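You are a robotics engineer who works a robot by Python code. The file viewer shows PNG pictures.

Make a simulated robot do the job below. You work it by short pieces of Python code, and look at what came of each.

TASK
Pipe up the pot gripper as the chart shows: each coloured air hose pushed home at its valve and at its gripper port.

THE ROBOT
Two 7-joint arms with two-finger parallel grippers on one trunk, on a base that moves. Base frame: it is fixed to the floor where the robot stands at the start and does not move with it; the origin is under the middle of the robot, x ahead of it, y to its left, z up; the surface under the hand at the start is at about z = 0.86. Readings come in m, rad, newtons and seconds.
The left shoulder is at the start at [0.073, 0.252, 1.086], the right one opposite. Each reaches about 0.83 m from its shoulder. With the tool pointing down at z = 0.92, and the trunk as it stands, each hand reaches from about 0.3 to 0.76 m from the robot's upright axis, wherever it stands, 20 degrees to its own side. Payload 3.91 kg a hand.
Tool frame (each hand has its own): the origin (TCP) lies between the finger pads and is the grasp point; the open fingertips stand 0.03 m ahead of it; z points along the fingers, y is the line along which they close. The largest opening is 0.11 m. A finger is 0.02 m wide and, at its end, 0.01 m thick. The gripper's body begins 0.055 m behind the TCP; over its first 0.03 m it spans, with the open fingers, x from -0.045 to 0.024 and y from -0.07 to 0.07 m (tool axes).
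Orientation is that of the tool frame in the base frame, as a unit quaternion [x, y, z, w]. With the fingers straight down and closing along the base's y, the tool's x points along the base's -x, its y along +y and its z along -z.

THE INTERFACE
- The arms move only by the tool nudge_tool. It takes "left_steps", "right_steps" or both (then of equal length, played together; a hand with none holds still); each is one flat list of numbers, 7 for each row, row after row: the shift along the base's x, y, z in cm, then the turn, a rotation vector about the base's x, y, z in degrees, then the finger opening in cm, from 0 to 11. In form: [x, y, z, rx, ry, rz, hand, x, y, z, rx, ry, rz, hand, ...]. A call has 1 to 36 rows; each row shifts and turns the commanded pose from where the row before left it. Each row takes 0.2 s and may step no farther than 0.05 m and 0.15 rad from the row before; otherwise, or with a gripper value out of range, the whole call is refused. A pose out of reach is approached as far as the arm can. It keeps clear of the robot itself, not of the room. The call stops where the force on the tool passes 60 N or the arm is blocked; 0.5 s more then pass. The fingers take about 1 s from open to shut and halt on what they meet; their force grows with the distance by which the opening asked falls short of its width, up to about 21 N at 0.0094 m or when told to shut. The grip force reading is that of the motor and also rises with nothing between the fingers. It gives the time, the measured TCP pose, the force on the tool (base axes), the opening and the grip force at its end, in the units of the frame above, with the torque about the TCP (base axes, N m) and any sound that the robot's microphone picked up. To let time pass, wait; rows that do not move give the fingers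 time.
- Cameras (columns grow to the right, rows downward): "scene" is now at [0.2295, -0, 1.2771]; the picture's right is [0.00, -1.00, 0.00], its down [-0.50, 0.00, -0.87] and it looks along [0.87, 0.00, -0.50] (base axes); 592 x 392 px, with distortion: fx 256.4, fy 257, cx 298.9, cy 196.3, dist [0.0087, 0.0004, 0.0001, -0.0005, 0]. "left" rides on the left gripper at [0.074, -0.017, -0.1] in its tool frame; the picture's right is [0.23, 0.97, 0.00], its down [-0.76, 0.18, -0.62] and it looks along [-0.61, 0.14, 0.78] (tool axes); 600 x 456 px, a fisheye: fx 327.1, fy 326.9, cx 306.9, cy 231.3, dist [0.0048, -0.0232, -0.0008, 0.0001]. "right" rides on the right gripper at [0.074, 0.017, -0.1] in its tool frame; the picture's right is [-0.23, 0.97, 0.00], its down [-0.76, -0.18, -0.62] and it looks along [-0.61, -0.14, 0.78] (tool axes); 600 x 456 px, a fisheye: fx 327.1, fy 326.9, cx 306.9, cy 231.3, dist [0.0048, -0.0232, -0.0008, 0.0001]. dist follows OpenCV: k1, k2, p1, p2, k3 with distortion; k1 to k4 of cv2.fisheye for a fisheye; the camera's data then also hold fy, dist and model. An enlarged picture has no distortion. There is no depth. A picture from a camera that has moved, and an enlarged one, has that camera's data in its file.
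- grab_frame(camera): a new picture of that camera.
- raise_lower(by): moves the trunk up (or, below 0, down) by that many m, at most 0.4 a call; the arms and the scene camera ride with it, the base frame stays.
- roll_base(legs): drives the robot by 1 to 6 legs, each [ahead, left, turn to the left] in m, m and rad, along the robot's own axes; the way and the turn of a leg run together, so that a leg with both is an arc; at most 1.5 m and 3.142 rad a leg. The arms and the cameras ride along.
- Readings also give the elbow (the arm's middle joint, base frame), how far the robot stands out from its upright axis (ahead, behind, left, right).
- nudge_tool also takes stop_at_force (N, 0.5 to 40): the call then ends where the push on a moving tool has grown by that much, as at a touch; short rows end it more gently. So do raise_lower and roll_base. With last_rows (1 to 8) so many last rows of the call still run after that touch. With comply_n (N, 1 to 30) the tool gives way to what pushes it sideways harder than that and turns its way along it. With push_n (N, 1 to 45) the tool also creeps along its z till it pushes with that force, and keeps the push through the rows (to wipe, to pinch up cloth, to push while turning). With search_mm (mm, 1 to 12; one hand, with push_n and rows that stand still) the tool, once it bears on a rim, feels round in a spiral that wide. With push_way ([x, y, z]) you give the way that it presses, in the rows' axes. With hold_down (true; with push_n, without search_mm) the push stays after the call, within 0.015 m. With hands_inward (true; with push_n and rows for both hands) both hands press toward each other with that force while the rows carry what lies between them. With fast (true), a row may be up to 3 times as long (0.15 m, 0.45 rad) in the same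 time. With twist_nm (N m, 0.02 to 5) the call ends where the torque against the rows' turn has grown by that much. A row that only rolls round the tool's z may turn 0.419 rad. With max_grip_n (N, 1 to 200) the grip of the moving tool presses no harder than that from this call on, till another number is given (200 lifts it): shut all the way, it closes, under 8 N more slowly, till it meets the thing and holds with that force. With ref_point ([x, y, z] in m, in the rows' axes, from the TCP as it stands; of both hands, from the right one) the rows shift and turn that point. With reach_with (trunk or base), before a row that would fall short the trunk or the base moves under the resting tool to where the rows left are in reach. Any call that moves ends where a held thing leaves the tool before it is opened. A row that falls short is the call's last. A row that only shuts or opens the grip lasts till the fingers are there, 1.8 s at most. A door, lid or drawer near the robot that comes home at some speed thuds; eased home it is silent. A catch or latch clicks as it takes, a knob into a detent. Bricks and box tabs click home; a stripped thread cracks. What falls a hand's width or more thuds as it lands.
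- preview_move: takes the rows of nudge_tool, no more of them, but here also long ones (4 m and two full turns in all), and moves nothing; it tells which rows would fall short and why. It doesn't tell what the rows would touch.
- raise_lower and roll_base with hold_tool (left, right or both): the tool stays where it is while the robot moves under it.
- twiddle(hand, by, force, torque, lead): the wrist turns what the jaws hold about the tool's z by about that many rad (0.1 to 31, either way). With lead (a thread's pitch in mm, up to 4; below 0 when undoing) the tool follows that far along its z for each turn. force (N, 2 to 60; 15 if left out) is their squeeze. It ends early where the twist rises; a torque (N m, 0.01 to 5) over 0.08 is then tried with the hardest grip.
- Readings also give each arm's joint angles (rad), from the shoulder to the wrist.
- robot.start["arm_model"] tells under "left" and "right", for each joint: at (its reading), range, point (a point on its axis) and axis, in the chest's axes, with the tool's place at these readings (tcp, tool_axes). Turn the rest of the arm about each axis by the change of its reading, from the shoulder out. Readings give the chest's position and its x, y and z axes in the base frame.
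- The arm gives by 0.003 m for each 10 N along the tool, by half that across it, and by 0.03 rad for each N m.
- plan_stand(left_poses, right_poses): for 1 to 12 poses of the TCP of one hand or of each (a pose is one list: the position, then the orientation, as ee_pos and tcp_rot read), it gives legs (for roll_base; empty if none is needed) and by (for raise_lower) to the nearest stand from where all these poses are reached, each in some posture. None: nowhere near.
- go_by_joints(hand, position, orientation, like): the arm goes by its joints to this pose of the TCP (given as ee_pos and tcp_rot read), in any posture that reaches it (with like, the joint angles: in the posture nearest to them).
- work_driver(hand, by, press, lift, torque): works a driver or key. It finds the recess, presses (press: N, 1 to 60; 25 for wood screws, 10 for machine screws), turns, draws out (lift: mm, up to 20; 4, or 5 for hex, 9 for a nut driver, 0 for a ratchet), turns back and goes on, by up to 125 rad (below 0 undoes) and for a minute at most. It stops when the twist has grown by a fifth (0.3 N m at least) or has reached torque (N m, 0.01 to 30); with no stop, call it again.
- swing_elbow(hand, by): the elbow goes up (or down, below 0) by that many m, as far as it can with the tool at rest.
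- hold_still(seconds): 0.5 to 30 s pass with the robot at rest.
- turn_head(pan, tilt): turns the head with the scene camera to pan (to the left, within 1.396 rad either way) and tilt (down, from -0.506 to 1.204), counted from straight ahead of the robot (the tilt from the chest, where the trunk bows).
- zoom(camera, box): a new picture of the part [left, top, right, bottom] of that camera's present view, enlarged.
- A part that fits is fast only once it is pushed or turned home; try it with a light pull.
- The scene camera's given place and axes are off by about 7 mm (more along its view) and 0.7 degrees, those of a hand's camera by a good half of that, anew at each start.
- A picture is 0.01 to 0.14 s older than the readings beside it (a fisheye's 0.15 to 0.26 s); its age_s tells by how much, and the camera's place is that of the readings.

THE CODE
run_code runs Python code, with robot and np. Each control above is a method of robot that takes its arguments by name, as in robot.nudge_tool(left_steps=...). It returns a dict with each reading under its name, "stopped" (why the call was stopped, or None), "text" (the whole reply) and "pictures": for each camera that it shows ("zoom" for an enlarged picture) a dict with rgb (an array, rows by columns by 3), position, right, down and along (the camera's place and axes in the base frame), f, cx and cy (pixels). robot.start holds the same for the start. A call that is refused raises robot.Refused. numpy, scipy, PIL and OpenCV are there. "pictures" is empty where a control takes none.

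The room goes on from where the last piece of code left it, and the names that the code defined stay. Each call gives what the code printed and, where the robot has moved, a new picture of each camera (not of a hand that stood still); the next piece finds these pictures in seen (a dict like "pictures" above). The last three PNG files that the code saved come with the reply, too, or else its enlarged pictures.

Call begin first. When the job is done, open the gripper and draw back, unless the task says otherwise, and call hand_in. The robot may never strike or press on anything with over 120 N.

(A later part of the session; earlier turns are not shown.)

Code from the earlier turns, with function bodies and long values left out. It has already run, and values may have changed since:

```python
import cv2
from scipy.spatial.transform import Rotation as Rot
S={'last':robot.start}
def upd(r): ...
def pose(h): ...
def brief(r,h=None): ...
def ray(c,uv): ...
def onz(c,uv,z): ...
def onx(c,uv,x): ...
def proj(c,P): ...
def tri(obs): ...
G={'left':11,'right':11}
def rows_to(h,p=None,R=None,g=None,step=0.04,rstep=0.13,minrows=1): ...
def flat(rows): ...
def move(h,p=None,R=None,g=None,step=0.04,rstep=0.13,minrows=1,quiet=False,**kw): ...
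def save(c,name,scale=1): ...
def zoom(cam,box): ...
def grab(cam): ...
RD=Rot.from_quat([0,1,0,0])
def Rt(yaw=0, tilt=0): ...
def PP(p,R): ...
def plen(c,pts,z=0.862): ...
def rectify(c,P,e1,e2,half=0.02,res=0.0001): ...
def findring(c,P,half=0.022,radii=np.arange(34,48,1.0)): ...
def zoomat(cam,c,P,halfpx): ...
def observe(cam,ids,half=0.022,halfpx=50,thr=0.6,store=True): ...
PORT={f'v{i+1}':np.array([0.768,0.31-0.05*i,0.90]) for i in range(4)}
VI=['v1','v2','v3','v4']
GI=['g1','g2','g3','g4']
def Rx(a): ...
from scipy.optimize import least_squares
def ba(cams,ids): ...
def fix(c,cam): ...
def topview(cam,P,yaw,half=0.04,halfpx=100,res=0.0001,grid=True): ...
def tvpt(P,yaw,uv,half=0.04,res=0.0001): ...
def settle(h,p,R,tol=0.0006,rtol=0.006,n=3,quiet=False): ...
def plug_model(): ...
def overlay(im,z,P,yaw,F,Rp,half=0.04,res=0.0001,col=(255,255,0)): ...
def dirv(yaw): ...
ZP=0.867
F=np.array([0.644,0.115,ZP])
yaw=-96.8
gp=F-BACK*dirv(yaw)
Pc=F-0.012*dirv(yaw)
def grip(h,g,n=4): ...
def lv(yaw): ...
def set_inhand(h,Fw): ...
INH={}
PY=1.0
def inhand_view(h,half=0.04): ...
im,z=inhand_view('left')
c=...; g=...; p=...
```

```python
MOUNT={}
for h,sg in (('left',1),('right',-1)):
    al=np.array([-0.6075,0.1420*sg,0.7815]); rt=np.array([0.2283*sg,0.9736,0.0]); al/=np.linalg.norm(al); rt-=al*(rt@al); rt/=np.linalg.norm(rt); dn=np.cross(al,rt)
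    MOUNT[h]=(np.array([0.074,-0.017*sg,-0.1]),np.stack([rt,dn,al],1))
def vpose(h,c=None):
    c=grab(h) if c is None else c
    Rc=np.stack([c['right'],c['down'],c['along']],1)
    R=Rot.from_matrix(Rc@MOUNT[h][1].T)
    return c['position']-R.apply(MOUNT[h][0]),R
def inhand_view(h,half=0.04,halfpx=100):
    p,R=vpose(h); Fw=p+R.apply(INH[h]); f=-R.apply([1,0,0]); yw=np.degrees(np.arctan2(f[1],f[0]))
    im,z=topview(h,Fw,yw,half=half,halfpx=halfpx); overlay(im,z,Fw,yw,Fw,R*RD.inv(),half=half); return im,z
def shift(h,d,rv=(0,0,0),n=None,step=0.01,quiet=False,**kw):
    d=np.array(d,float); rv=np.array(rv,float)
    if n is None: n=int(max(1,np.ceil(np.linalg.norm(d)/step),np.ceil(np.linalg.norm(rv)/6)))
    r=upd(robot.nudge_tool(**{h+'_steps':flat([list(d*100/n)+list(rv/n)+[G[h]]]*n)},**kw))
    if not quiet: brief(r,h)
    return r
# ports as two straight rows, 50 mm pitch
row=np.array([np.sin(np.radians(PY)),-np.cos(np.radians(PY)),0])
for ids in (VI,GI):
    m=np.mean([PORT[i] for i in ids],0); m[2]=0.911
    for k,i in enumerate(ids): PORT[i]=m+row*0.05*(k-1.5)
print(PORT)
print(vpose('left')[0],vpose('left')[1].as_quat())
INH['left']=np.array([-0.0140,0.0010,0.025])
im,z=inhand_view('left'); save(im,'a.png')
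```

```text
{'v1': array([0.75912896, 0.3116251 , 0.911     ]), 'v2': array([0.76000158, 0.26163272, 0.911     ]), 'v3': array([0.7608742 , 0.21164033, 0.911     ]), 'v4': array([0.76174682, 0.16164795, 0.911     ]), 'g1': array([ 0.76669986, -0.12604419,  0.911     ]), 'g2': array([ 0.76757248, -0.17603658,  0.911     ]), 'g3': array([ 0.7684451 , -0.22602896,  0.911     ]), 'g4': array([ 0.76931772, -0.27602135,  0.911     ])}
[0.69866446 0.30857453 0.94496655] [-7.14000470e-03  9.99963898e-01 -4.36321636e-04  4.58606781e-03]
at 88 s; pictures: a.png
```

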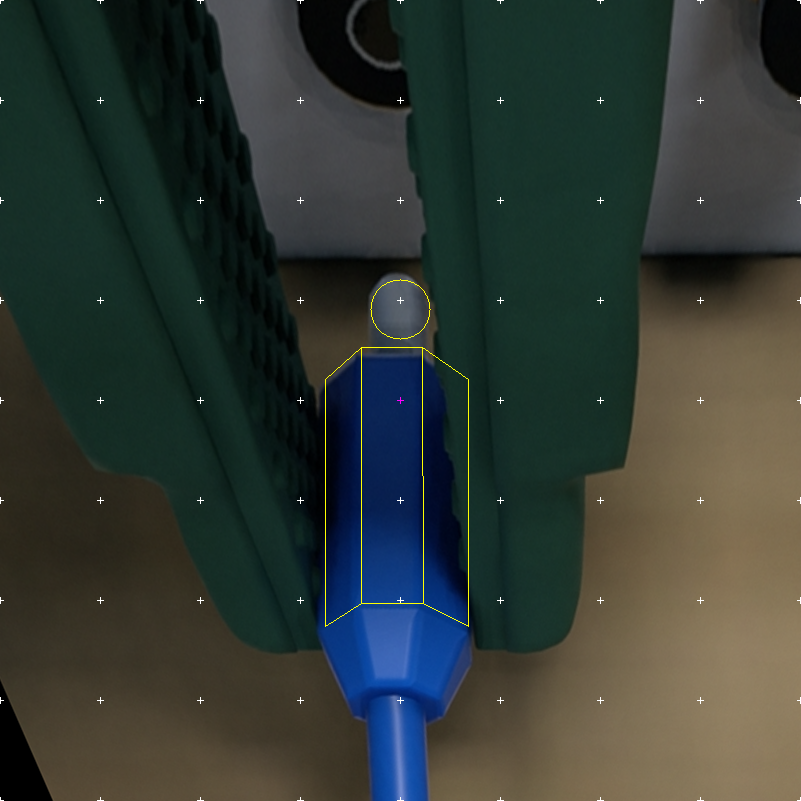

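```python
INH['left']=np.array([-0.0133,0.00135,0.025])
def measure_port(h,target,ids=None,thr=0.8,verbose=True):
    ids=ids or (VI if target[0]=='v' else GI)
    c0=grab(h); c=fix(c0,h); obs=[]; ims=[]
    for i in ids:
        u=proj(c,PORT[i])
        if not(15<u[0]<585 and 15<u[1]<440): continue
        z=fix(zoomat(h,c,PORT[i],50),h)
        Q,mx,Rr,im=findring(z,PORT[i],0.014,radii=[38,39,40])
        ims.append(im)
        if verbose: print(i,((Q-PORT[i])*1e3).round(1),round(mx,2),Rr,end=' | ')
        if mx>thr: obs.append((i,Q))
    o=c['position']
    def res(x):
        out=[]
        for i,Q in obs:
            d=(Q-o)/np.linalg.norm(Q-o)
            P=PORT[target]+x[:3]+Rot.from_rotvec(x[3:]).apply(PORT[i]-PORT[target])
            out+=list(np.cross(P-o,d)/0.00012)
        return np.array(out+list(x[:3]/0.001)+list(x[3:]/0.004))
    x=least_squares(res,np.zeros(6)).x
    p,R=vpose(h,c0); Fw=p+R.apply(INH[h]); ax=-R.apply([1,0,0]); tip=Fw+0.0125*ax
    e=PORT[target]+x[:3]-tip
    e2=np.array([e@dirv(PY),e@lv(PY),e[2]])
    rv=np.degrees((Rt(PY)*R.inv()).as_rotvec())
    if verbose: print('\nport corr mm',(x[:3]*1e3).round(1),np.degrees(x[3:]).round(2),' tip->port (along,left,up) mm',(e2*1e3).round(1),'rot err',rv.round(2),'vpose',p.round(4))
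    return e2,rv,(np.hstack(ims) if ims else None)
def w(e): return e[0]*dirv(PY)+e[1]*lv(PY)+np.array([0,0,e[2]])
e,rv,im=measure_port('left','v1')
shift('left',w(e-[0.015,0,0]),rv,step=0.005)
upd(robot.hold_still(seconds=0.8))
e,rv,im=measure_port('left','v1'); save(im,'b.png')
im,z=inhand_view('left'); save(im,'a.png')
```

```text
v1 [0.  1.4 0.2] 0.57 38 | v2 [0.  1.7 0.5] 0.93 38 | v3 [0.  2.2 1. ] 0.95 38 | v4 [0.  2.4 1.4] 0.96 38 | 
port corr mm [ 0.4  1.6 -0.2] [-0.28 -0.    0.18]  tip->port (along,left,up) mm [34.9  2.4 -9.4] rot err [0.05 0.53 0.18] vpose [0.6987 0.3086 0.945 ]
left pos [0.7191, 0.3113, 0.935] q [-0.011, 1.0, -0.001, -0.001] F [-0.2, 0.1, -1.1] T [-0.01, -0.01, 0.01] w 0.0139 g 20.8
t 89.6 stopped None {}
v1 [ 0.   1.1 -0.1] 0.48 38 | v2 [0.  2.  0.4] 0.93 38 | v3 [0.  2.7 0.8] 0.93 38 | v4 [0.  3.5 1.3] 0.94 38 | 
port corr mm [ 0.7  1.7 -0.7] [-0.15 -0.    0.29]  tip->port (along,left,up) mm [14.9 -0.1  0.3] rot err [ 0.14 -0.13 -0.32] vpose [0.7193 0.3113 0.935 ]
at 90 s; pictures: scene, left, b.png, a.png
```

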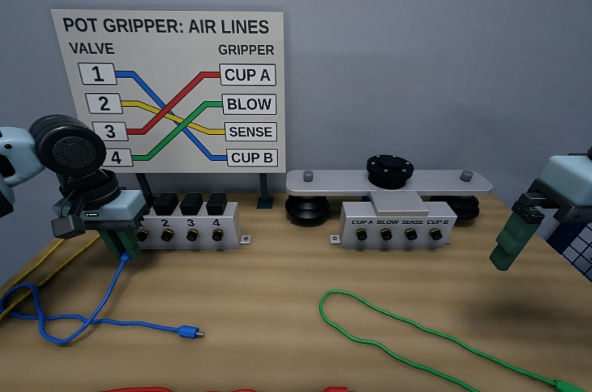

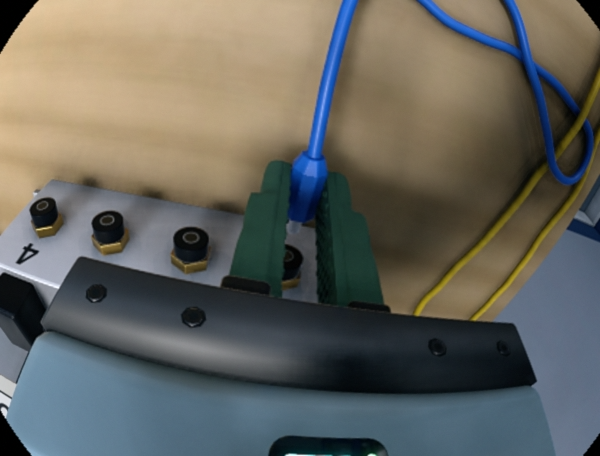

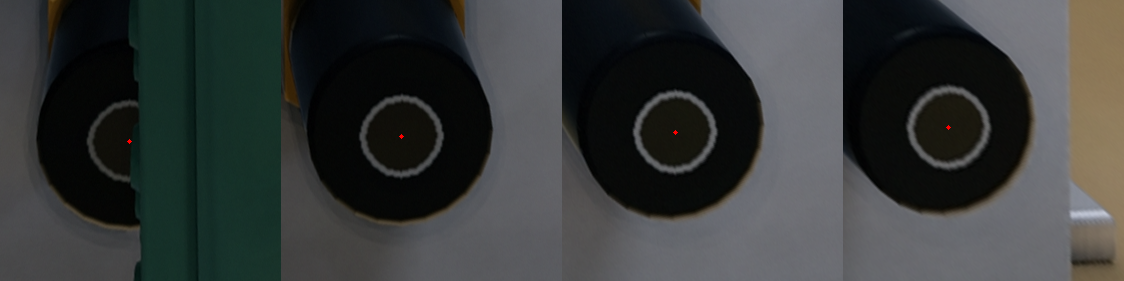

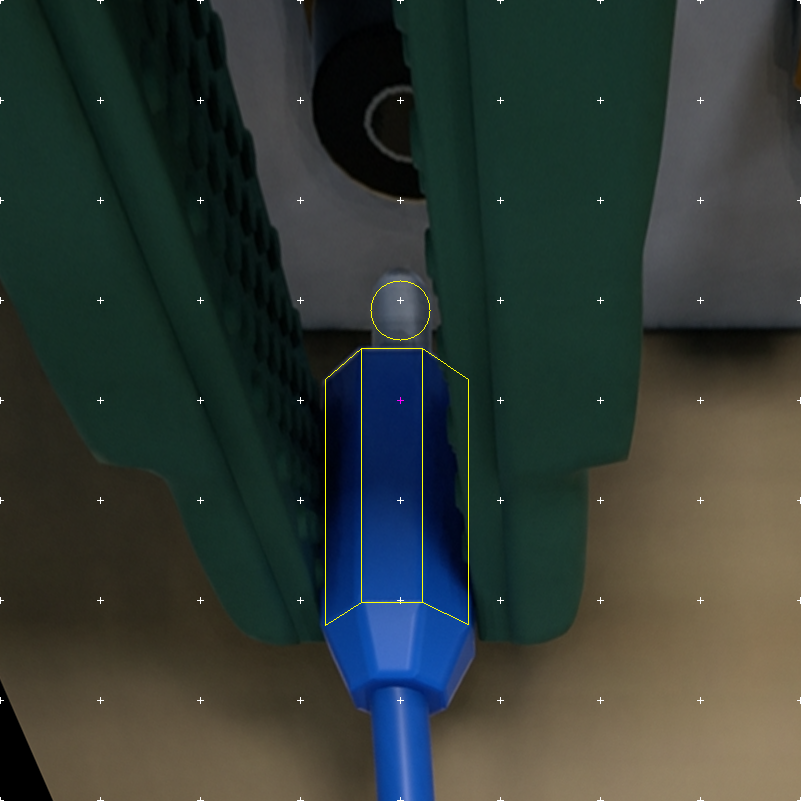

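```python
shift('left',w([0.012,-0.0007,0.0002]),step=0.003)
upd(robot.hold_still(seconds=0.8))
e,rv,im=measure_port('left','v1')
im,z=inhand_view('left',half=0.03,halfpx=70); save(im,'a.png')
c=grab('scene'); z=zoomat('scene',c,PORT['v1'],40); save(z,'b.png',1.3)
```

```text
left pos [0.7318, 0.3107, 0.9343] q [-0.011, 1.0, -0.001, -0.001] F [0.1, 0.2, 0.2] T [-0.05, 0.01, 0.01] w 0.0139 g 20.9
t 91.6 stopped None {}
v1 [ 0.  -5.5  5.5] 0.15 38 | v2 [ 0.   2.  -0.5] 0.93 38 | v3 [ 0.   2.4 -0.4] 0.95 38 | v4 [ 0.   2.5 -0.3] 0.95 38 | 
port corr mm [ 0.3  1.9 -1. ] [-0.03 -0.    0.06]  tip->port (along,left,up) mm [3.  0.5 0.4] rot err [-0.   -0.12 -0.13] vpose [0.7307 0.3112 0.9347]
at 92 s; pictures: scene, left, a.png, b.png
```

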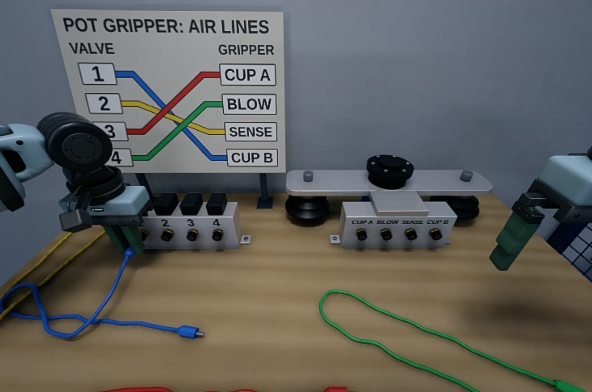

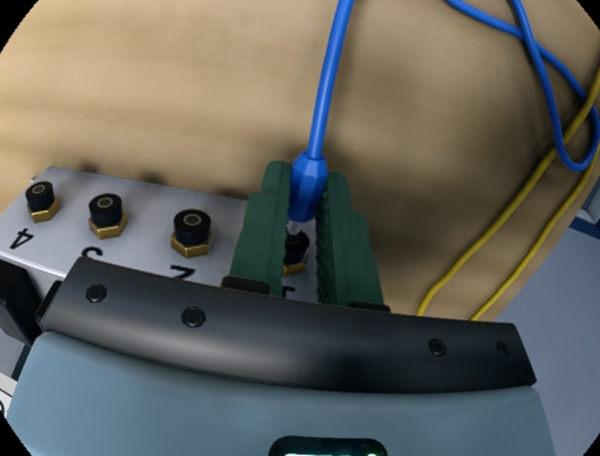

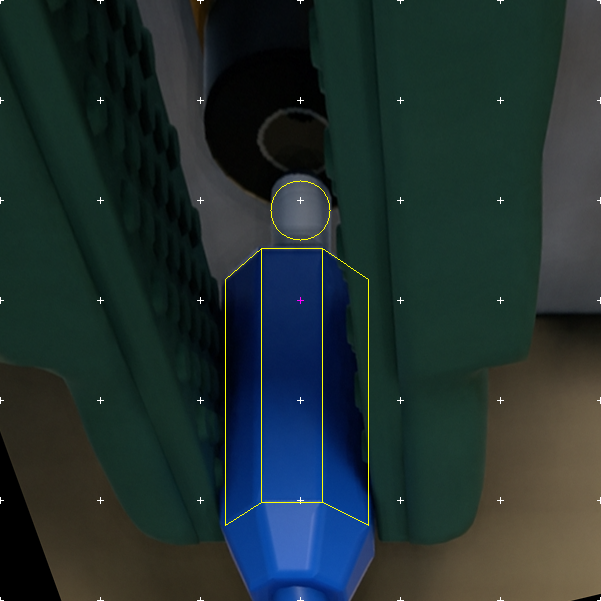

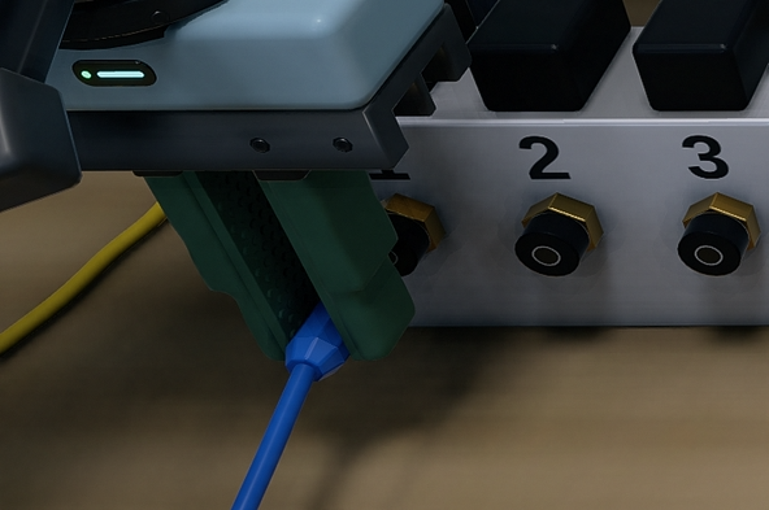

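```python
def creep(h,d,n,fmax=12,show=True):
    log=[]
    for k in range(n):
        r=upd(robot.nudge_tool(**{h+'_steps':flat([list(w(np.array(d))*100)+[0,0,0,G[h]]]+[[0,0,0,0,0,0,G[h]]]*3)}))
        p,R=vpose(h); Fz=np.array(r[h+'_wrist_force'])
        extra=[l for l in r['text'].split('\n') if any(s in l.lower() for s in ('sound','click','heard','thud','stopp','slip','slid'))]
        print(k,'vp',(p*1e3).round(1),'F',Fz,'T',r[h+'_ft_torque'],'w',r[h+'_grip_width'],extra)
        if np.linalg.norm(Fz)>fmax or r['stopped']: break
    return r
r=creep('left',[0.0015,0,0],9,fmax=8)
im,z=inhand_view('left',half=0.03,halfpx=70); save(im,'a.png')
```

```text
0 vp [731.1 309.3 934.4] F [ 0.1 -0.8 -0.4] T [0.01, -0.02, -0.04] w 0.0139 []
1 vp [734.  309.2 935. ] F [ 0.4 -0.5 -0.6] T [0.03, 0.0, -0.01] w 0.0139 []
2 vp [735.  309.9 934. ] F [ 0.9 -0.1 -0.1] T [0.01, -0.02, 0.02] w 0.0139 []
3 vp [737.3 311.1 934.5] F [-0.7  1.3 -1.2] T [-0.01, 0.01, 0.05] w 0.0139 []
4 vp [737.9 310.1 934.7] F [-2.9  1.4 -2.4] T [0.03, 0.09, 0.06] w 0.0139 []
5 vp [740.5 311.8 934.6] F [-2.5  3.4 -0.1] T [0.06, 0.03, 0.05] w 0.0139 []
6 vp [740.5 312.1 934.2] F [-4.1  3.6 -0.1] T [0.1, 0.12, 0.07] w 0.0139 []
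7 vp [742.6 311.3 934.3] F [-4.9  4.8  0.1] T [0.08, 0.12, 0.11] w 0.0139 []
8 vp [741.4 310.5 935.4] F [-7.1  2.3  0.1] T [0.03, 0.13, 0.07] w 0.0139 []
at 101 s; pictures: scene, left, a.png
```

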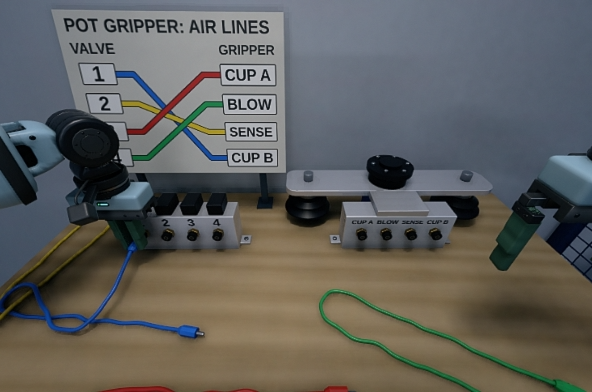

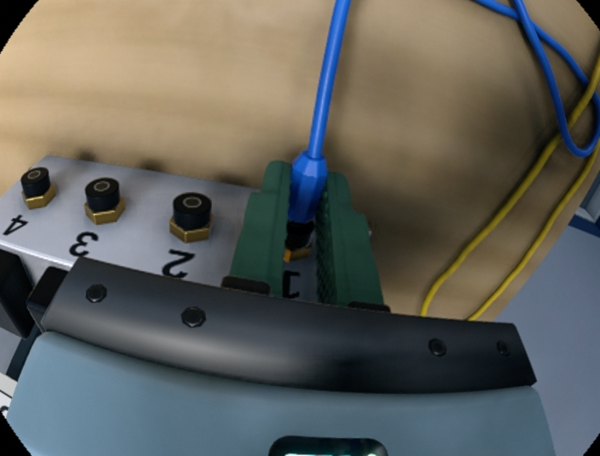

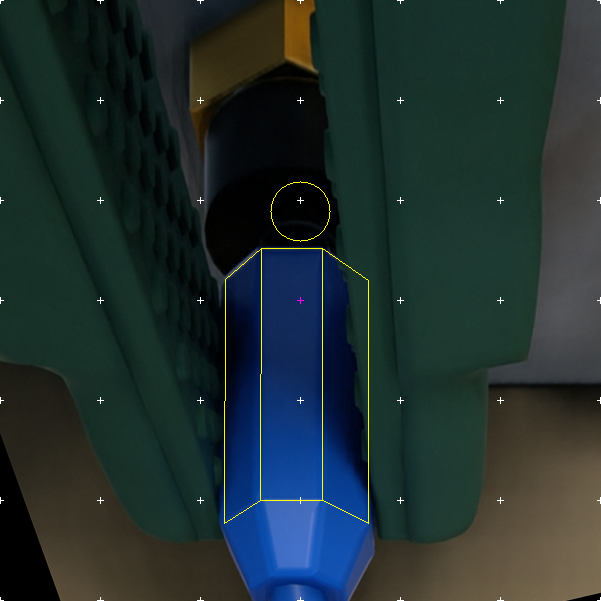

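```python
shift('left',w([0,0.0004,0]))
e,rv,im=measure_port('left','v1')
r=creep('left',[0.001,0,0],9,fmax=20)
e,rv,im=measure_port('left','v1')
im,z=inhand_view('left',half=0.03,halfpx=70); save(im,'a.png')
```

```text
left pos [0.7429, 0.3114, 0.9358] q [-0.01, 1.0, 0.002, -0.007] F [-7.7, 1.7, -0.3] T [0.06, 0.15, 0.06] w 0.0139 g 20.8
t 100.9 stopped None {}
v1 [ 0.   3.2 -3.8] 0.26 38 | v2 [0.  1.3 0.2] 0.94 38 | v3 [0.  1.8 0.4] 0.95 38 | v4 [0.  2.2 0.7] 0.94 38 | 
port corr mm [ 0.4  1.1 -0.5] [-0.08 -0.    0.13]  tip->port (along,left,up) mm [-7.6  0.4  0.4] rot err [-0.31 -0.99 -0.06] vpose [0.7418 0.3105 0.9354]
0 vp [742.7 312.2 934.1] F [-7.6  1.1 -0.9] T [0.02, 0.19, 0.09] w 0.0139 []
1 vp [743.2 310.6 935.8] F [-9.7  2.7 -0.3] T [0.03, 0.21, 0.07] w 0.0139 []
2 vp [743.3 312.2 934.8] F [-11.8   2.5  -0.2] T [0.05, 0.21, 0.09] w 0.0139 []
3 vp [743.5 312.3 934.9] F [-11.8   2.7   0.3] T [0.04, 0.28, 0.07] w 0.0139 []
4 vp [746.9 311.2 935. ] F [-9.3  1.5 -0.8] T [0.06, 0.18, 0.08] w 0.0139 ['heard: snap']
5 vp [746.5 310.8 934.8] F [-8.8  2.3  0.3] T [0.07, 0.19, 0.05] w 0.0139 []
6 vp [747.8 310.5 935. ] F [-11.5   2.5   0.8] T [0.07, 0.26, 0.07] w 0.0139 []
7 vp [747.8 310.5 935. ] F [-12.6   2.5   0.7] T [0.07, 0.24, 0.05] w 0.0139 []
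8 vp [747.6 311.4 935.3] F [-16.2   2.8  -0.3] T [0.04, 0.28, 0.07] w 0.0139 []
v1 [0.  3.  1.5] 0.24 38 | v2 [0.  2.2 0.2] 0.94 38 | v3 [0.  2.8 0.5] 0.94 38 | v4 [0.  3.3 0.8] 0.93 38 | 
port corr mm [ 0.5  2.  -0.7] [-0.09 -0.    0.15]  tip->port (along,left,up) mm [-13.1   0.5   0.6] rot err [-0.3  -1.41 -0.07] vpose [0.7476 0.3114 0.9353]
at 109 s; pictures: scene, left, a.png
```

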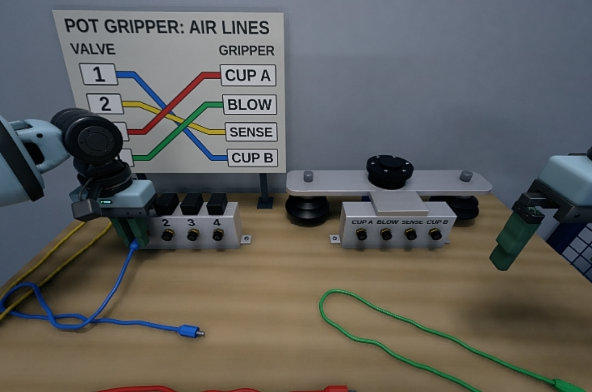

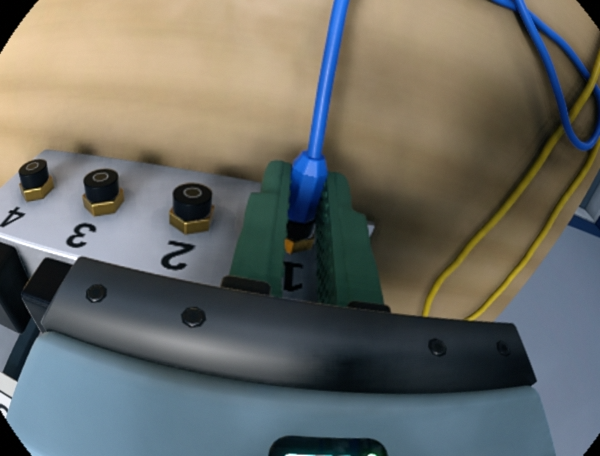

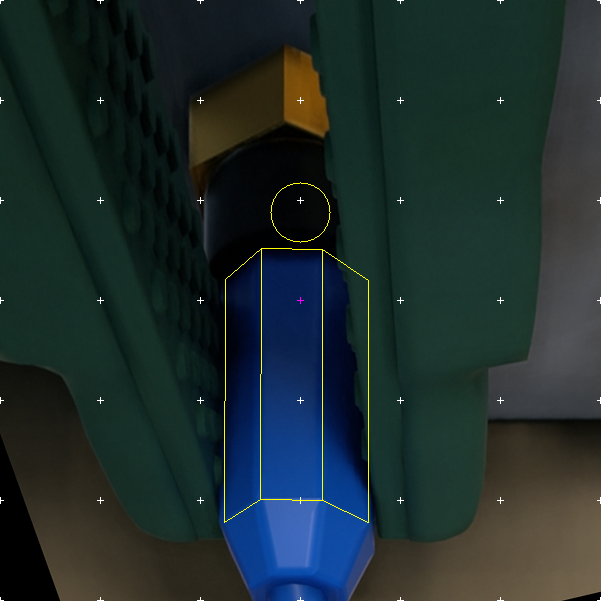

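```python
def tug(h,pull=4.0,nmax=14):
    for k in range(nmax):
        fx=S['last'][h+'_wrist_force'][0]
        d=-0.002 if fx<-5 else -0.001
        r=upd(robot.nudge_tool(**{h+'_steps':flat([list(w(np.array([d,0,0]))*100)+[0,0,0,G[h]]]+[[0,0,0,0,0,0,G[h]]]*3)}))
        p,R=vpose(h); print(k,'vp',(p*1e3).round(1),'F',r[h+'_wrist_force'],[l for l in r['text'].split('\n') if 'heard' in l])
        if r[h+'_wrist_force'][0]>pull: break
tug('left')
e,rv,im=measure_port('left','v1')
```

```text
0 vp [748.5 311.8 935.1] F [-11.0, 2.4, -0.5] []
1 vp [746.7 311.3 934.7] F [-8.2, 3.6, -0.6] []
2 vp [747.4 311.9 934.2] F [-0.9, 0.3, -0.4] []
3 vp [746.8 311.8 934.8] F [2.4, 1.8, -0.7] []
4 vp [746.8 311.8 934.7] F [2.7, 2.4, -0.4] []
5 vp [746.3 311.6 933.8] F [3.6, 1.4, -0.7] []
6 vp [747.1 311.5 934.4] F [7.6, 1.5, -1.9] []
v1 [0.  3.1 1. ] 0.25 38 | v2 [ 0.   2.2 -0.2] 0.93 38 | v3 [0.  2.9 0.2] 0.95 38 | v4 [0.  3.3 0.4] 0.93 38 | 
port corr mm [ 0.5  2.  -1. ] [-0.08 -0.    0.16]  tip->port (along,left,up) mm [-13.3   0.5   0.6] rot err [-0.11 -0.03 -0.04] vpose [0.7471 0.3115 0.9344]
at 115 s; pictures: scene, 349_zoom.png, 350_zoom.png, 351_zoom.png
```

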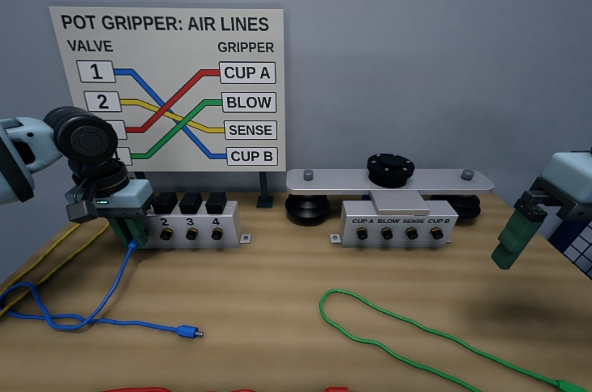

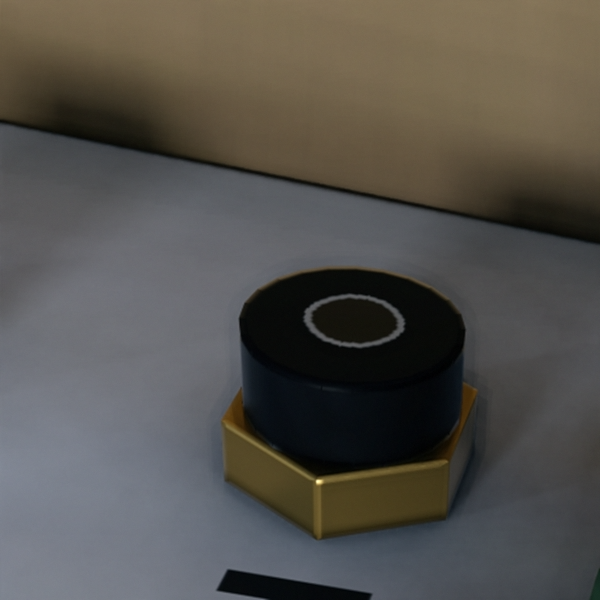

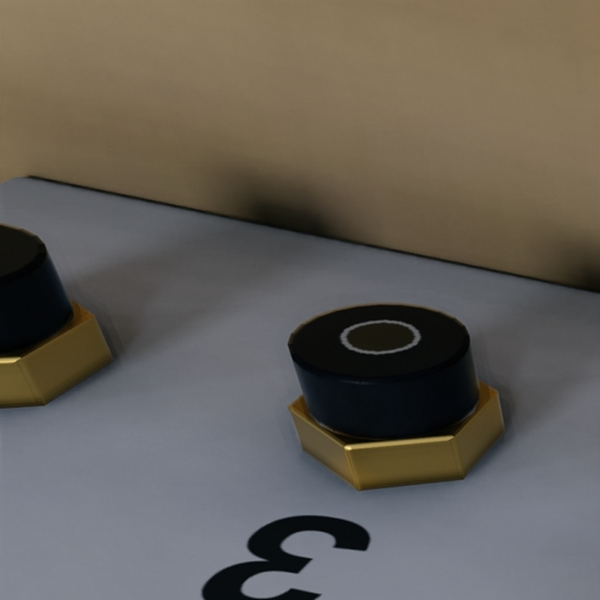

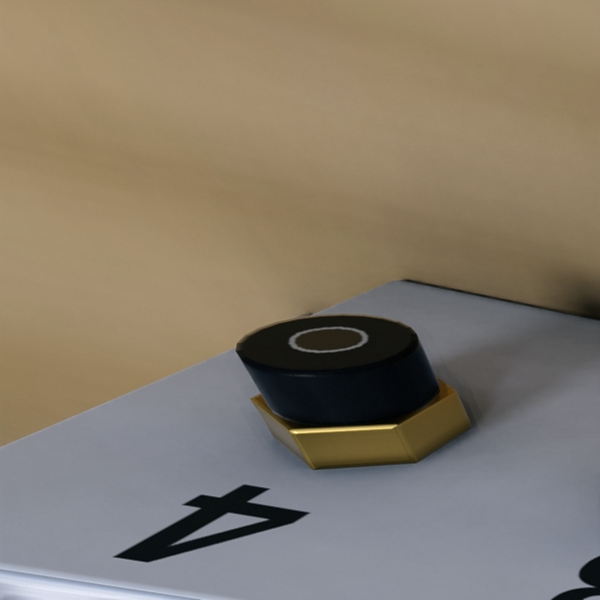

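```python
def release(h):
    fx=S['last'][h+'_wrist_force'][0]
    shift(h,w(np.array([np.clip(fx/2800,-0.003,0.003),0,0])),n=2)
    grip(h,2.8,3)
    shift(h,[-0.008,0,0.05],step=0.01)
release('left')
move('left',[0.58,0.36,1.08],Rt(0),g=6)
upd(robot.hold_still(seconds=0.5))
c=grab('left'); z=zoom('left',[100,0,600,320]); save(z,'a.png',1.5)
c=grab('scene'); z=zoomat('scene',c,PORT['v1'],40); save(z,'b.png',1.3)
```

```text
left pos [0.747, 0.3126, 0.9338] q [-0.01, 1.0, 0.001, 0.0] F [3.8, 2.1, -0.1] T [0.02, -0.14, 0.01] w 0.0139 g 20.9
t 115.7 stopped None {}
left pos [0.747, 0.3126, 0.9338] q [-0.01, 1.0, 0.001, 0.0] F [-1.1, -0.6, -0.1] T [0.03, 0.0, 0.02] w 0.028 g 0.0
t 117.5 stopped None {}
left pos [0.7371, 0.3112, 0.9846] q [-0.01, 1.0, 0.001, -0.004] F [0.3, 0.2, 0.4] T [0.02, -0.01, -0.02] w 0.028 g 0.1
t 119.2 stopped None {}
left pos [0.5795, 0.362, 1.0794] q [0.0, 1.0, 0.001, 0.003] F [-0.2, -0.3, 0.7] T [0.0, 0.04, 0.01] w 0.0598 g 0.0
t 120.8 stopped None {}
at 121 s; pictures: scene, left, a.png, b.png
```

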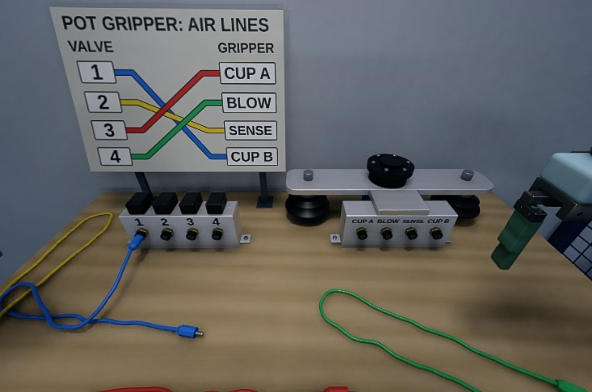

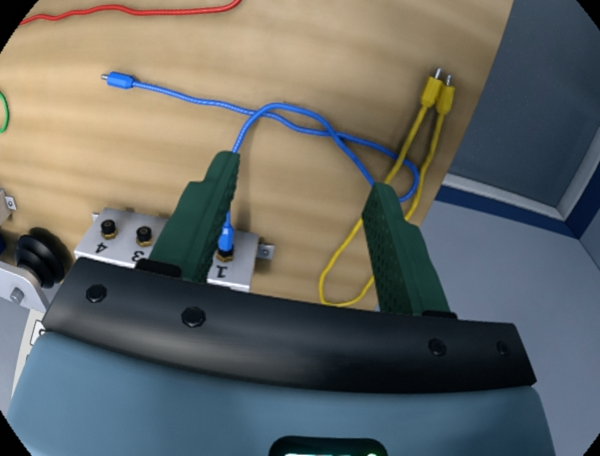

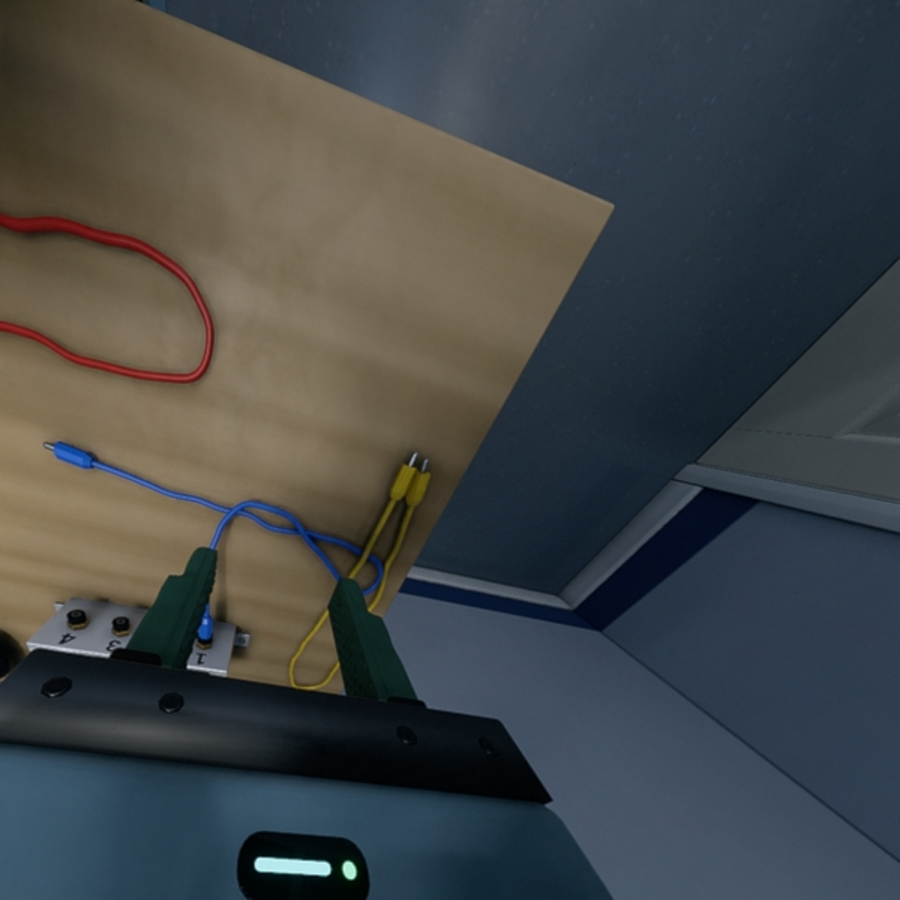

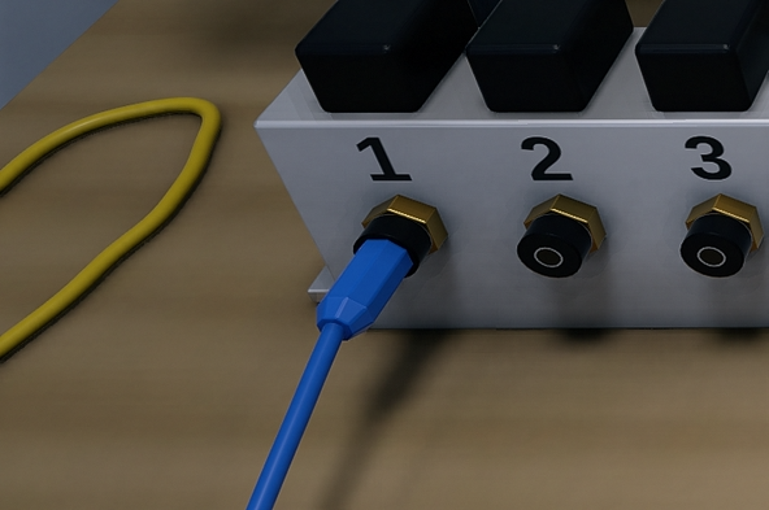

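```python
def ortho(c,x0,x1,y0,y1,z=0.865,res=0.001,grid=0.1):
    xs=np.arange(x1,x0,-res); ys=np.arange(y1,y0,-res)
    Y,X=np.meshgrid(ys,xs)
    W=np.stack([X,Y,np.full_like(X,z)],-1)-c['position']
    q=np.stack([W@c['right'],W@c['down'],W@c['along']],-1)
    fy=c.get('fy',c['f'])
    if c.get('model')=='fisheye':
        rr=np.hypot(q[...,0],q[...,1]); th=np.arctan2(rr,q[...,2]); k=c['dist']
        td=th*(1+k[0]*th**2+k[1]*th**4+k[2]*th**6+k[3]*th**8); s=td/np.maximum(rr,1e-9)
        u=c['cx']+c['f']*q[...,0]*s; v=c['cy']+fy*q[...,1]*s; u[th>1.35]=-1
    else:
        a=q[...,0]/q[...,2]; b=q[...,1]/q[...,2]; s=1
        if c.get('model')=='radial': r2=a*a+b*b; s=1+c['dist'][0]*r2+c['dist'][1]*r2*r2
        u=c['cx']+c['f']*a*s; v=c['cy']+fy*b*s; u[q[...,2]<0.01]=-1
    im=cv2.remap(np.asarray(c['rgb']).astype(np.uint8),u.astype(np.float32),v.astype(np.float32),cv2.INTER_CUBIC)
    for x in np.arange(np.ceil(x0/grid)*grid,x1,grid):
        r_=int(round((x1-x)/res)); cv2.putText(im,'%.2f'%x,(2,r_+4),0,0.4,(255,255,255),1)
        for y in np.arange(np.ceil(y0/grid)*grid,y1,grid):
            cv2.drawMarker(im,(int(round((y1-y)/res)),r_),(255,255,255),cv2.MARKER_CROSS,7,1)
    for y in np.arange(np.ceil(y0/grid)*grid,y1,grid):
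        cv2.putText(im,'%.2f'%y,(int(round((y1-y)/res))-14,im.shape[0]-4),0,0.4,(255,255,255),1)
    return im
move('left',[0.64,0.40,1.06],Rt(0),g=11)
upd(robot.hold_still(seconds=0.5))
c=fix(grab('left'),'left'); save(ortho(c,0.42,0.90,0.10,0.60,res=0.0006,grid=0.05),'a.png')
z=fix(zoomat('left',c,[0.62,0.47,0.865],90),'left'); save(ortho(z,0.50,0.72,0.35,0.57,res=0.0003,grid=0.05),'b.png')
```

```text
left pos [0.6393, 0.3982, 1.0602] q [0.0, 1.0, 0.0, -0.003] F [-0.4, -0.2, -0.1] T [-0.01, -0.01, 0.0] w 0.11 g 0.1
t 122.3 stopped None {}
at 123 s; pictures: scene, left, a.png, b.png
```

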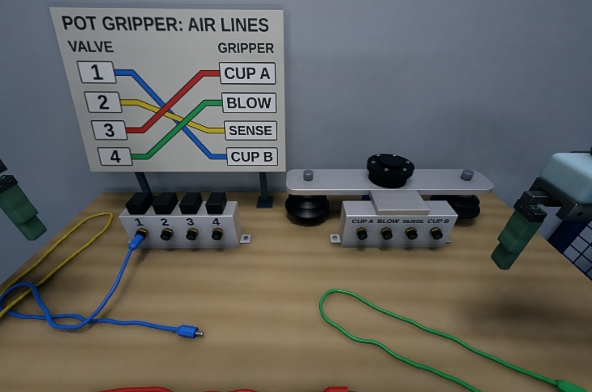

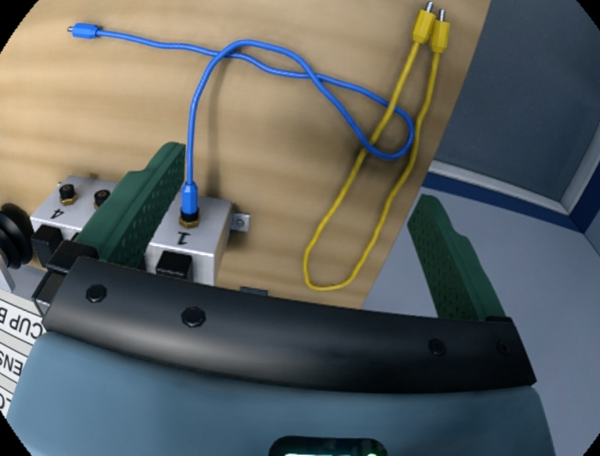

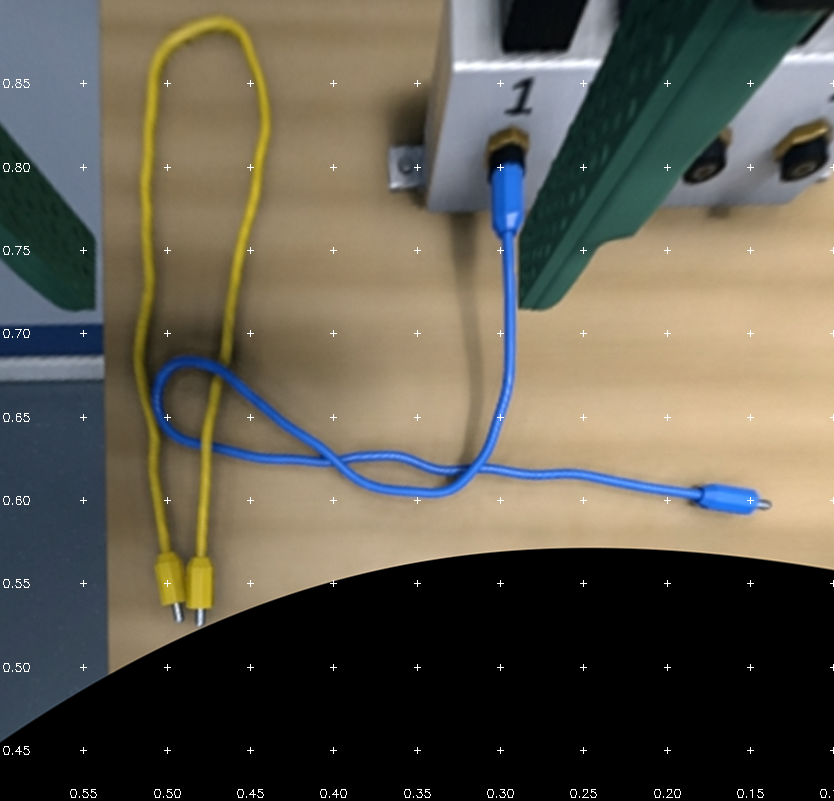

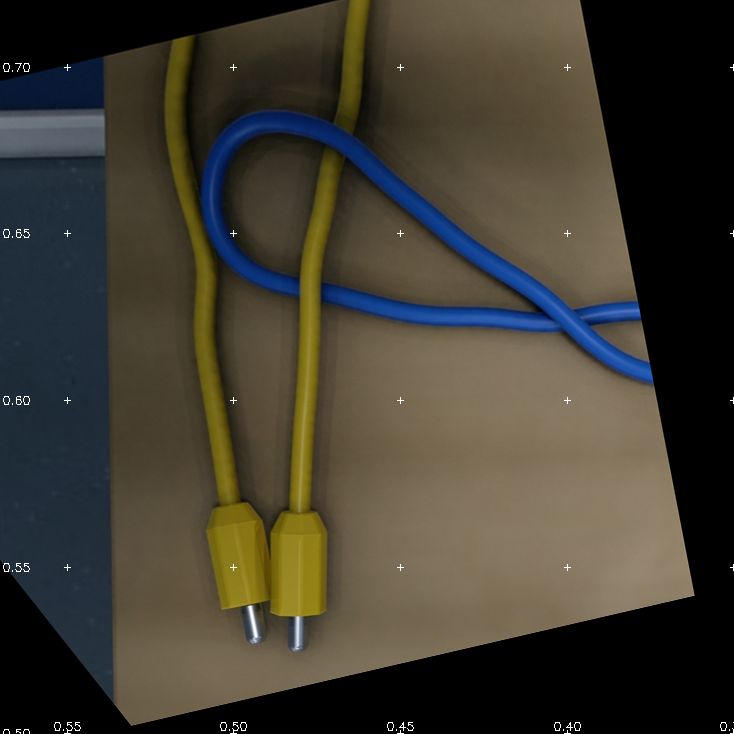

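```python
move('left',[0.587,0.479,0.925],Rt(0),g=1.4,step=0.025)
upd(robot.hold_still(seconds=0.5))
p,R=vpose('left'); print(p)
im,z=topview('left',[0.587,0.479,0.866],0,half=0.06,res=0.00015,halfpx=120); save(im,'a.png')
```

```text
left pos [0.5882, 0.4805, 0.9239] q [0.0, 1.0, -0.003, -0.003] F [-0.2, -0.1, -0.6] T [0.01, -0.02, 0.0] w 0.0141 g 0.1
t 124.6 stopped None {}
[0.58813396 0.47999638 0.9256161 ]
at 125 s; pictures: scene, left, a.png
```

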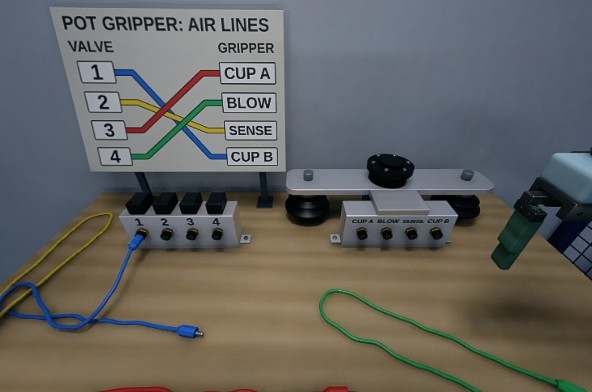

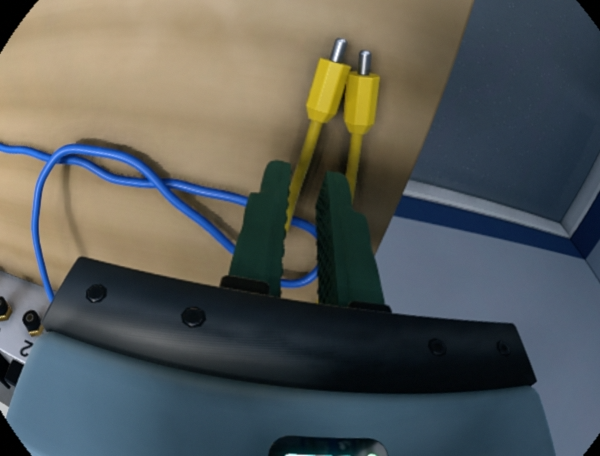

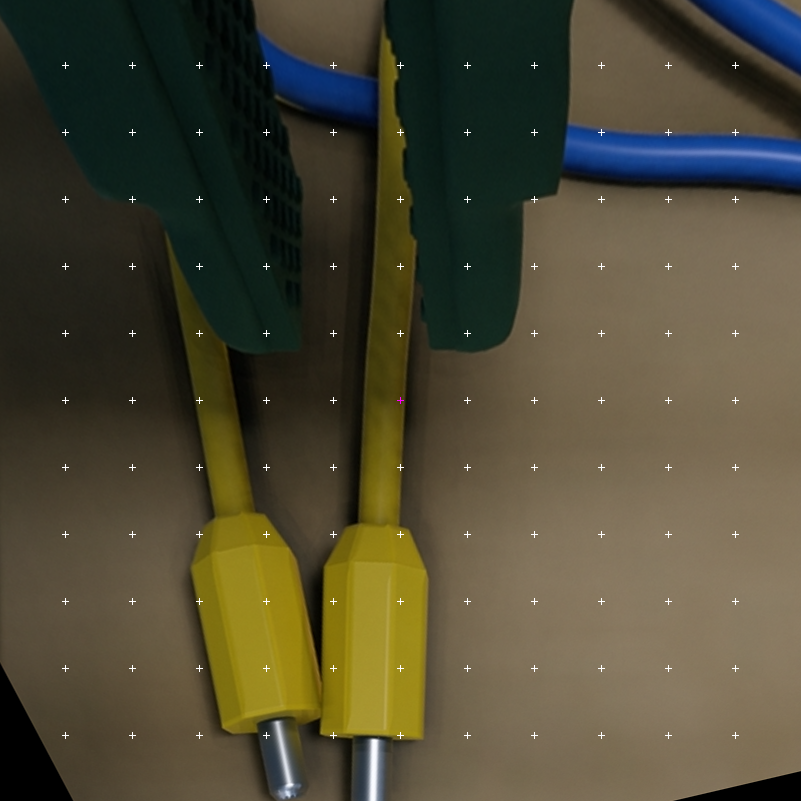

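```python
r=shift('left',[-0.003,0,-0.0315],step=0.006,stop_at_force=5)
grip('left',0.9,2)
r=shift('left',[0.0,-0.06,0.0],rv=(0,0,20),n=10,stop_at_force=8)
grip('left',1.6,2)
r=shift('left',[0,0,0.06],step=0.012)
upd(robot.hold_still(seconds=0.5))
c=fix(grab('left'),'left'); save(ortho(c,0.48,0.75,0.28,0.58,res=0.0004,grid=0.05),'a.png')
```

```text
left pos [0.5858, 0.4791, 0.8941] q [-0.001, 1.0, -0.003, -0.003] F [-0.1, -0.2, 0.2] T [0.01, -0.03, -0.03] w 0.0141 g 0.0
t 126.9 stopped None {}
left pos [0.5857, 0.4791, 0.8941] q [0.004, 1.0, -0.003, -0.002] F [-0.9, 0.7, 0.0] T [0.0, 0.01, 0.02] w 0.0088 g 0.1
t 127.6 stopped None {}
left pos [0.5871, 0.42, 0.8918] q [-0.172, 0.985, -0.003, 0.001] F [-0.4, -0.1, 0.2] T [0.03, 0.05, 0.02] w 0.0088 g 0.3
t 130.5 stopped None {}
left pos [0.5871, 0.4198, 0.8918] q [-0.171, 0.985, -0.003, 0.001] F [0.2, 0.1, -0.2] T [-0.01, 0.05, 0.01] w 0.0156 g 0.1
t 131.3 stopped None {}
left pos [0.5862, 0.4193, 0.953] q [-0.172, 0.985, -0.003, 0.0] F [-0.3, 0.4, 0.1] T [-0.03, 0.0, 0.02] w 0.0156 g 0.1
t 132.7 stopped None {}
at 133 s; pictures: scene, left, a.png
```

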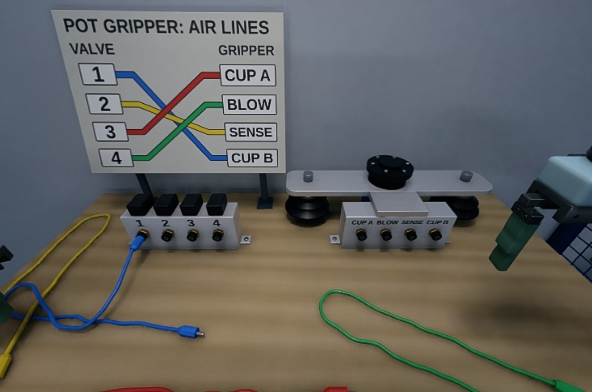

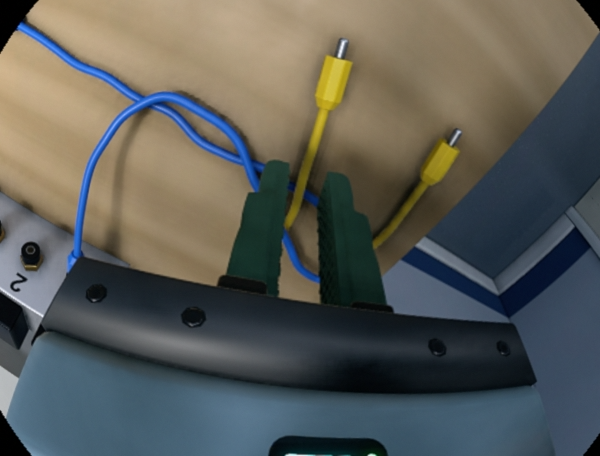

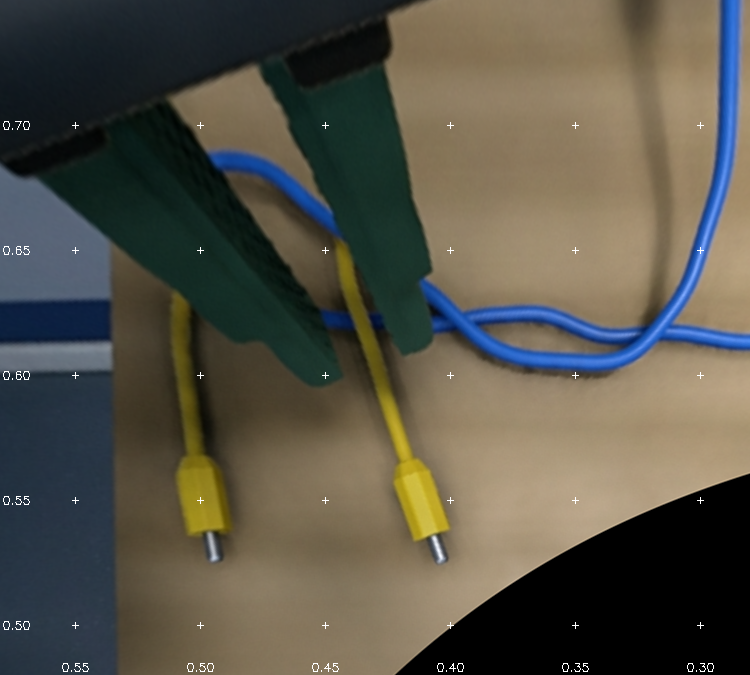

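```python
move('left',[0.586,0.503,0.925],Rt(4),g=1.8,step=0.02)
upd(robot.hold_still(seconds=0.5))
r=shift('left',[0,0,0.893-0.925],step=0.006,stop_at_force=5)
grip('left',0.9,2)
r=shift('left',[0.0,-0.038,0.0],rv=(0,0,12),n=8,stop_at_force=8)
grip('left',1.6,2)
r=shift('left',[0,0,0.07],step=0.012)
yaw=-162; F=np.array([0.536,0.4075,ZP])
rows=rows_to('left',[0.55,0.412,0.96],Rt(-80)); print(robot.preview_move(left_steps=flat(rows+[[0,0,0,0,0,-8.2,3.2]]*10+[[0,0,-3.4,0,0,0,3.2]]*2))['text'])
move('left',[0.55,0.412,0.96],Rt(-80),g=3.2)
move('left',[0.55,0.412,0.94],Rt(yaw))
upd(robot.hold_still(seconds=0.5))
def look_plug(h,F,yaw,half=0.04,roll=0):
    Pc=F-0.012*dirv(yaw)
    im,z=topview(h,Pc,yaw,half=half); overlay(im,z,Pc,yaw,F,Rot.from_euler('z',yaw,degrees=True),half=half); return im
save(look_plug('left',F,yaw),'a.png')
```

```text
left pos [0.5853, 0.5031, 0.9244] q [-0.036, 0.999, -0.001, -0.002] F [-0.3, 0.9, 0.4] T [-0.01, 0.0, -0.02] w 0.0178 g 0.1
t 134.6 stopped None {}
left pos [0.5872, 0.5036, 0.8942] q [-0.038, 0.999, 0.0, -0.001] F [-0.3, -0.6, 0.1] T [-0.01, 0.03, 0.04] w 0.0178 g 0.0
t 136.8 stopped None {}
left pos [0.586, 0.5024, 0.8941] q [-0.033, 0.999, 0.0, -0.002] F [0.1, 0.6, 0.7] T [0.01, 0.0, 0.0] w 0.0093 g 0.5
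t 137.5 stopped None {}
left pos [0.5857, 0.4635, 0.8948] q [-0.14, 0.99, 0.002, 0.001] F [0.3, 0.1, -0.1] T [0.01, 0.02, 0.02] w 0.0059 g 4.8
t 140.2 stopped None {}
left pos [0.5857, 0.4635, 0.8948] q [-0.14, 0.99, 0.002, 0.001] F [0.3, -0.4, -0.3] T [0.04, 0.01, 0.03] w 0.0154 g 0.0
t 140.7 stopped None {}
left pos [0.5862, 0.4643, 0.9642] q [-0.14, 0.99, 0.002, 0.001] F [-0.1, -0.4, -0.2] T [0.02, -0.04, 0.0] w 0.0153 g 0.0
t 142.4 stopped None {}
every row is in reach
left pos [0.5483, 0.4115, 0.9597] q [0.643, 0.766, 0.002, -0.003] F [-0.2, -0.4, -0.7] T [0.01, 0.0, 0.0] w 0.0321 g 0.0
t 145.5 stopped None {}
left pos [0.5509, 0.4112, 0.9407] q [0.988, 0.156, -0.003, -0.002] F [0.6, 0.6, 1.1] T [0.0, -0.02, -0.01] w 0.0321 g 0.0
t 148.2 stopped None {}
at 149 s; pictures: scene, left, a.png
```

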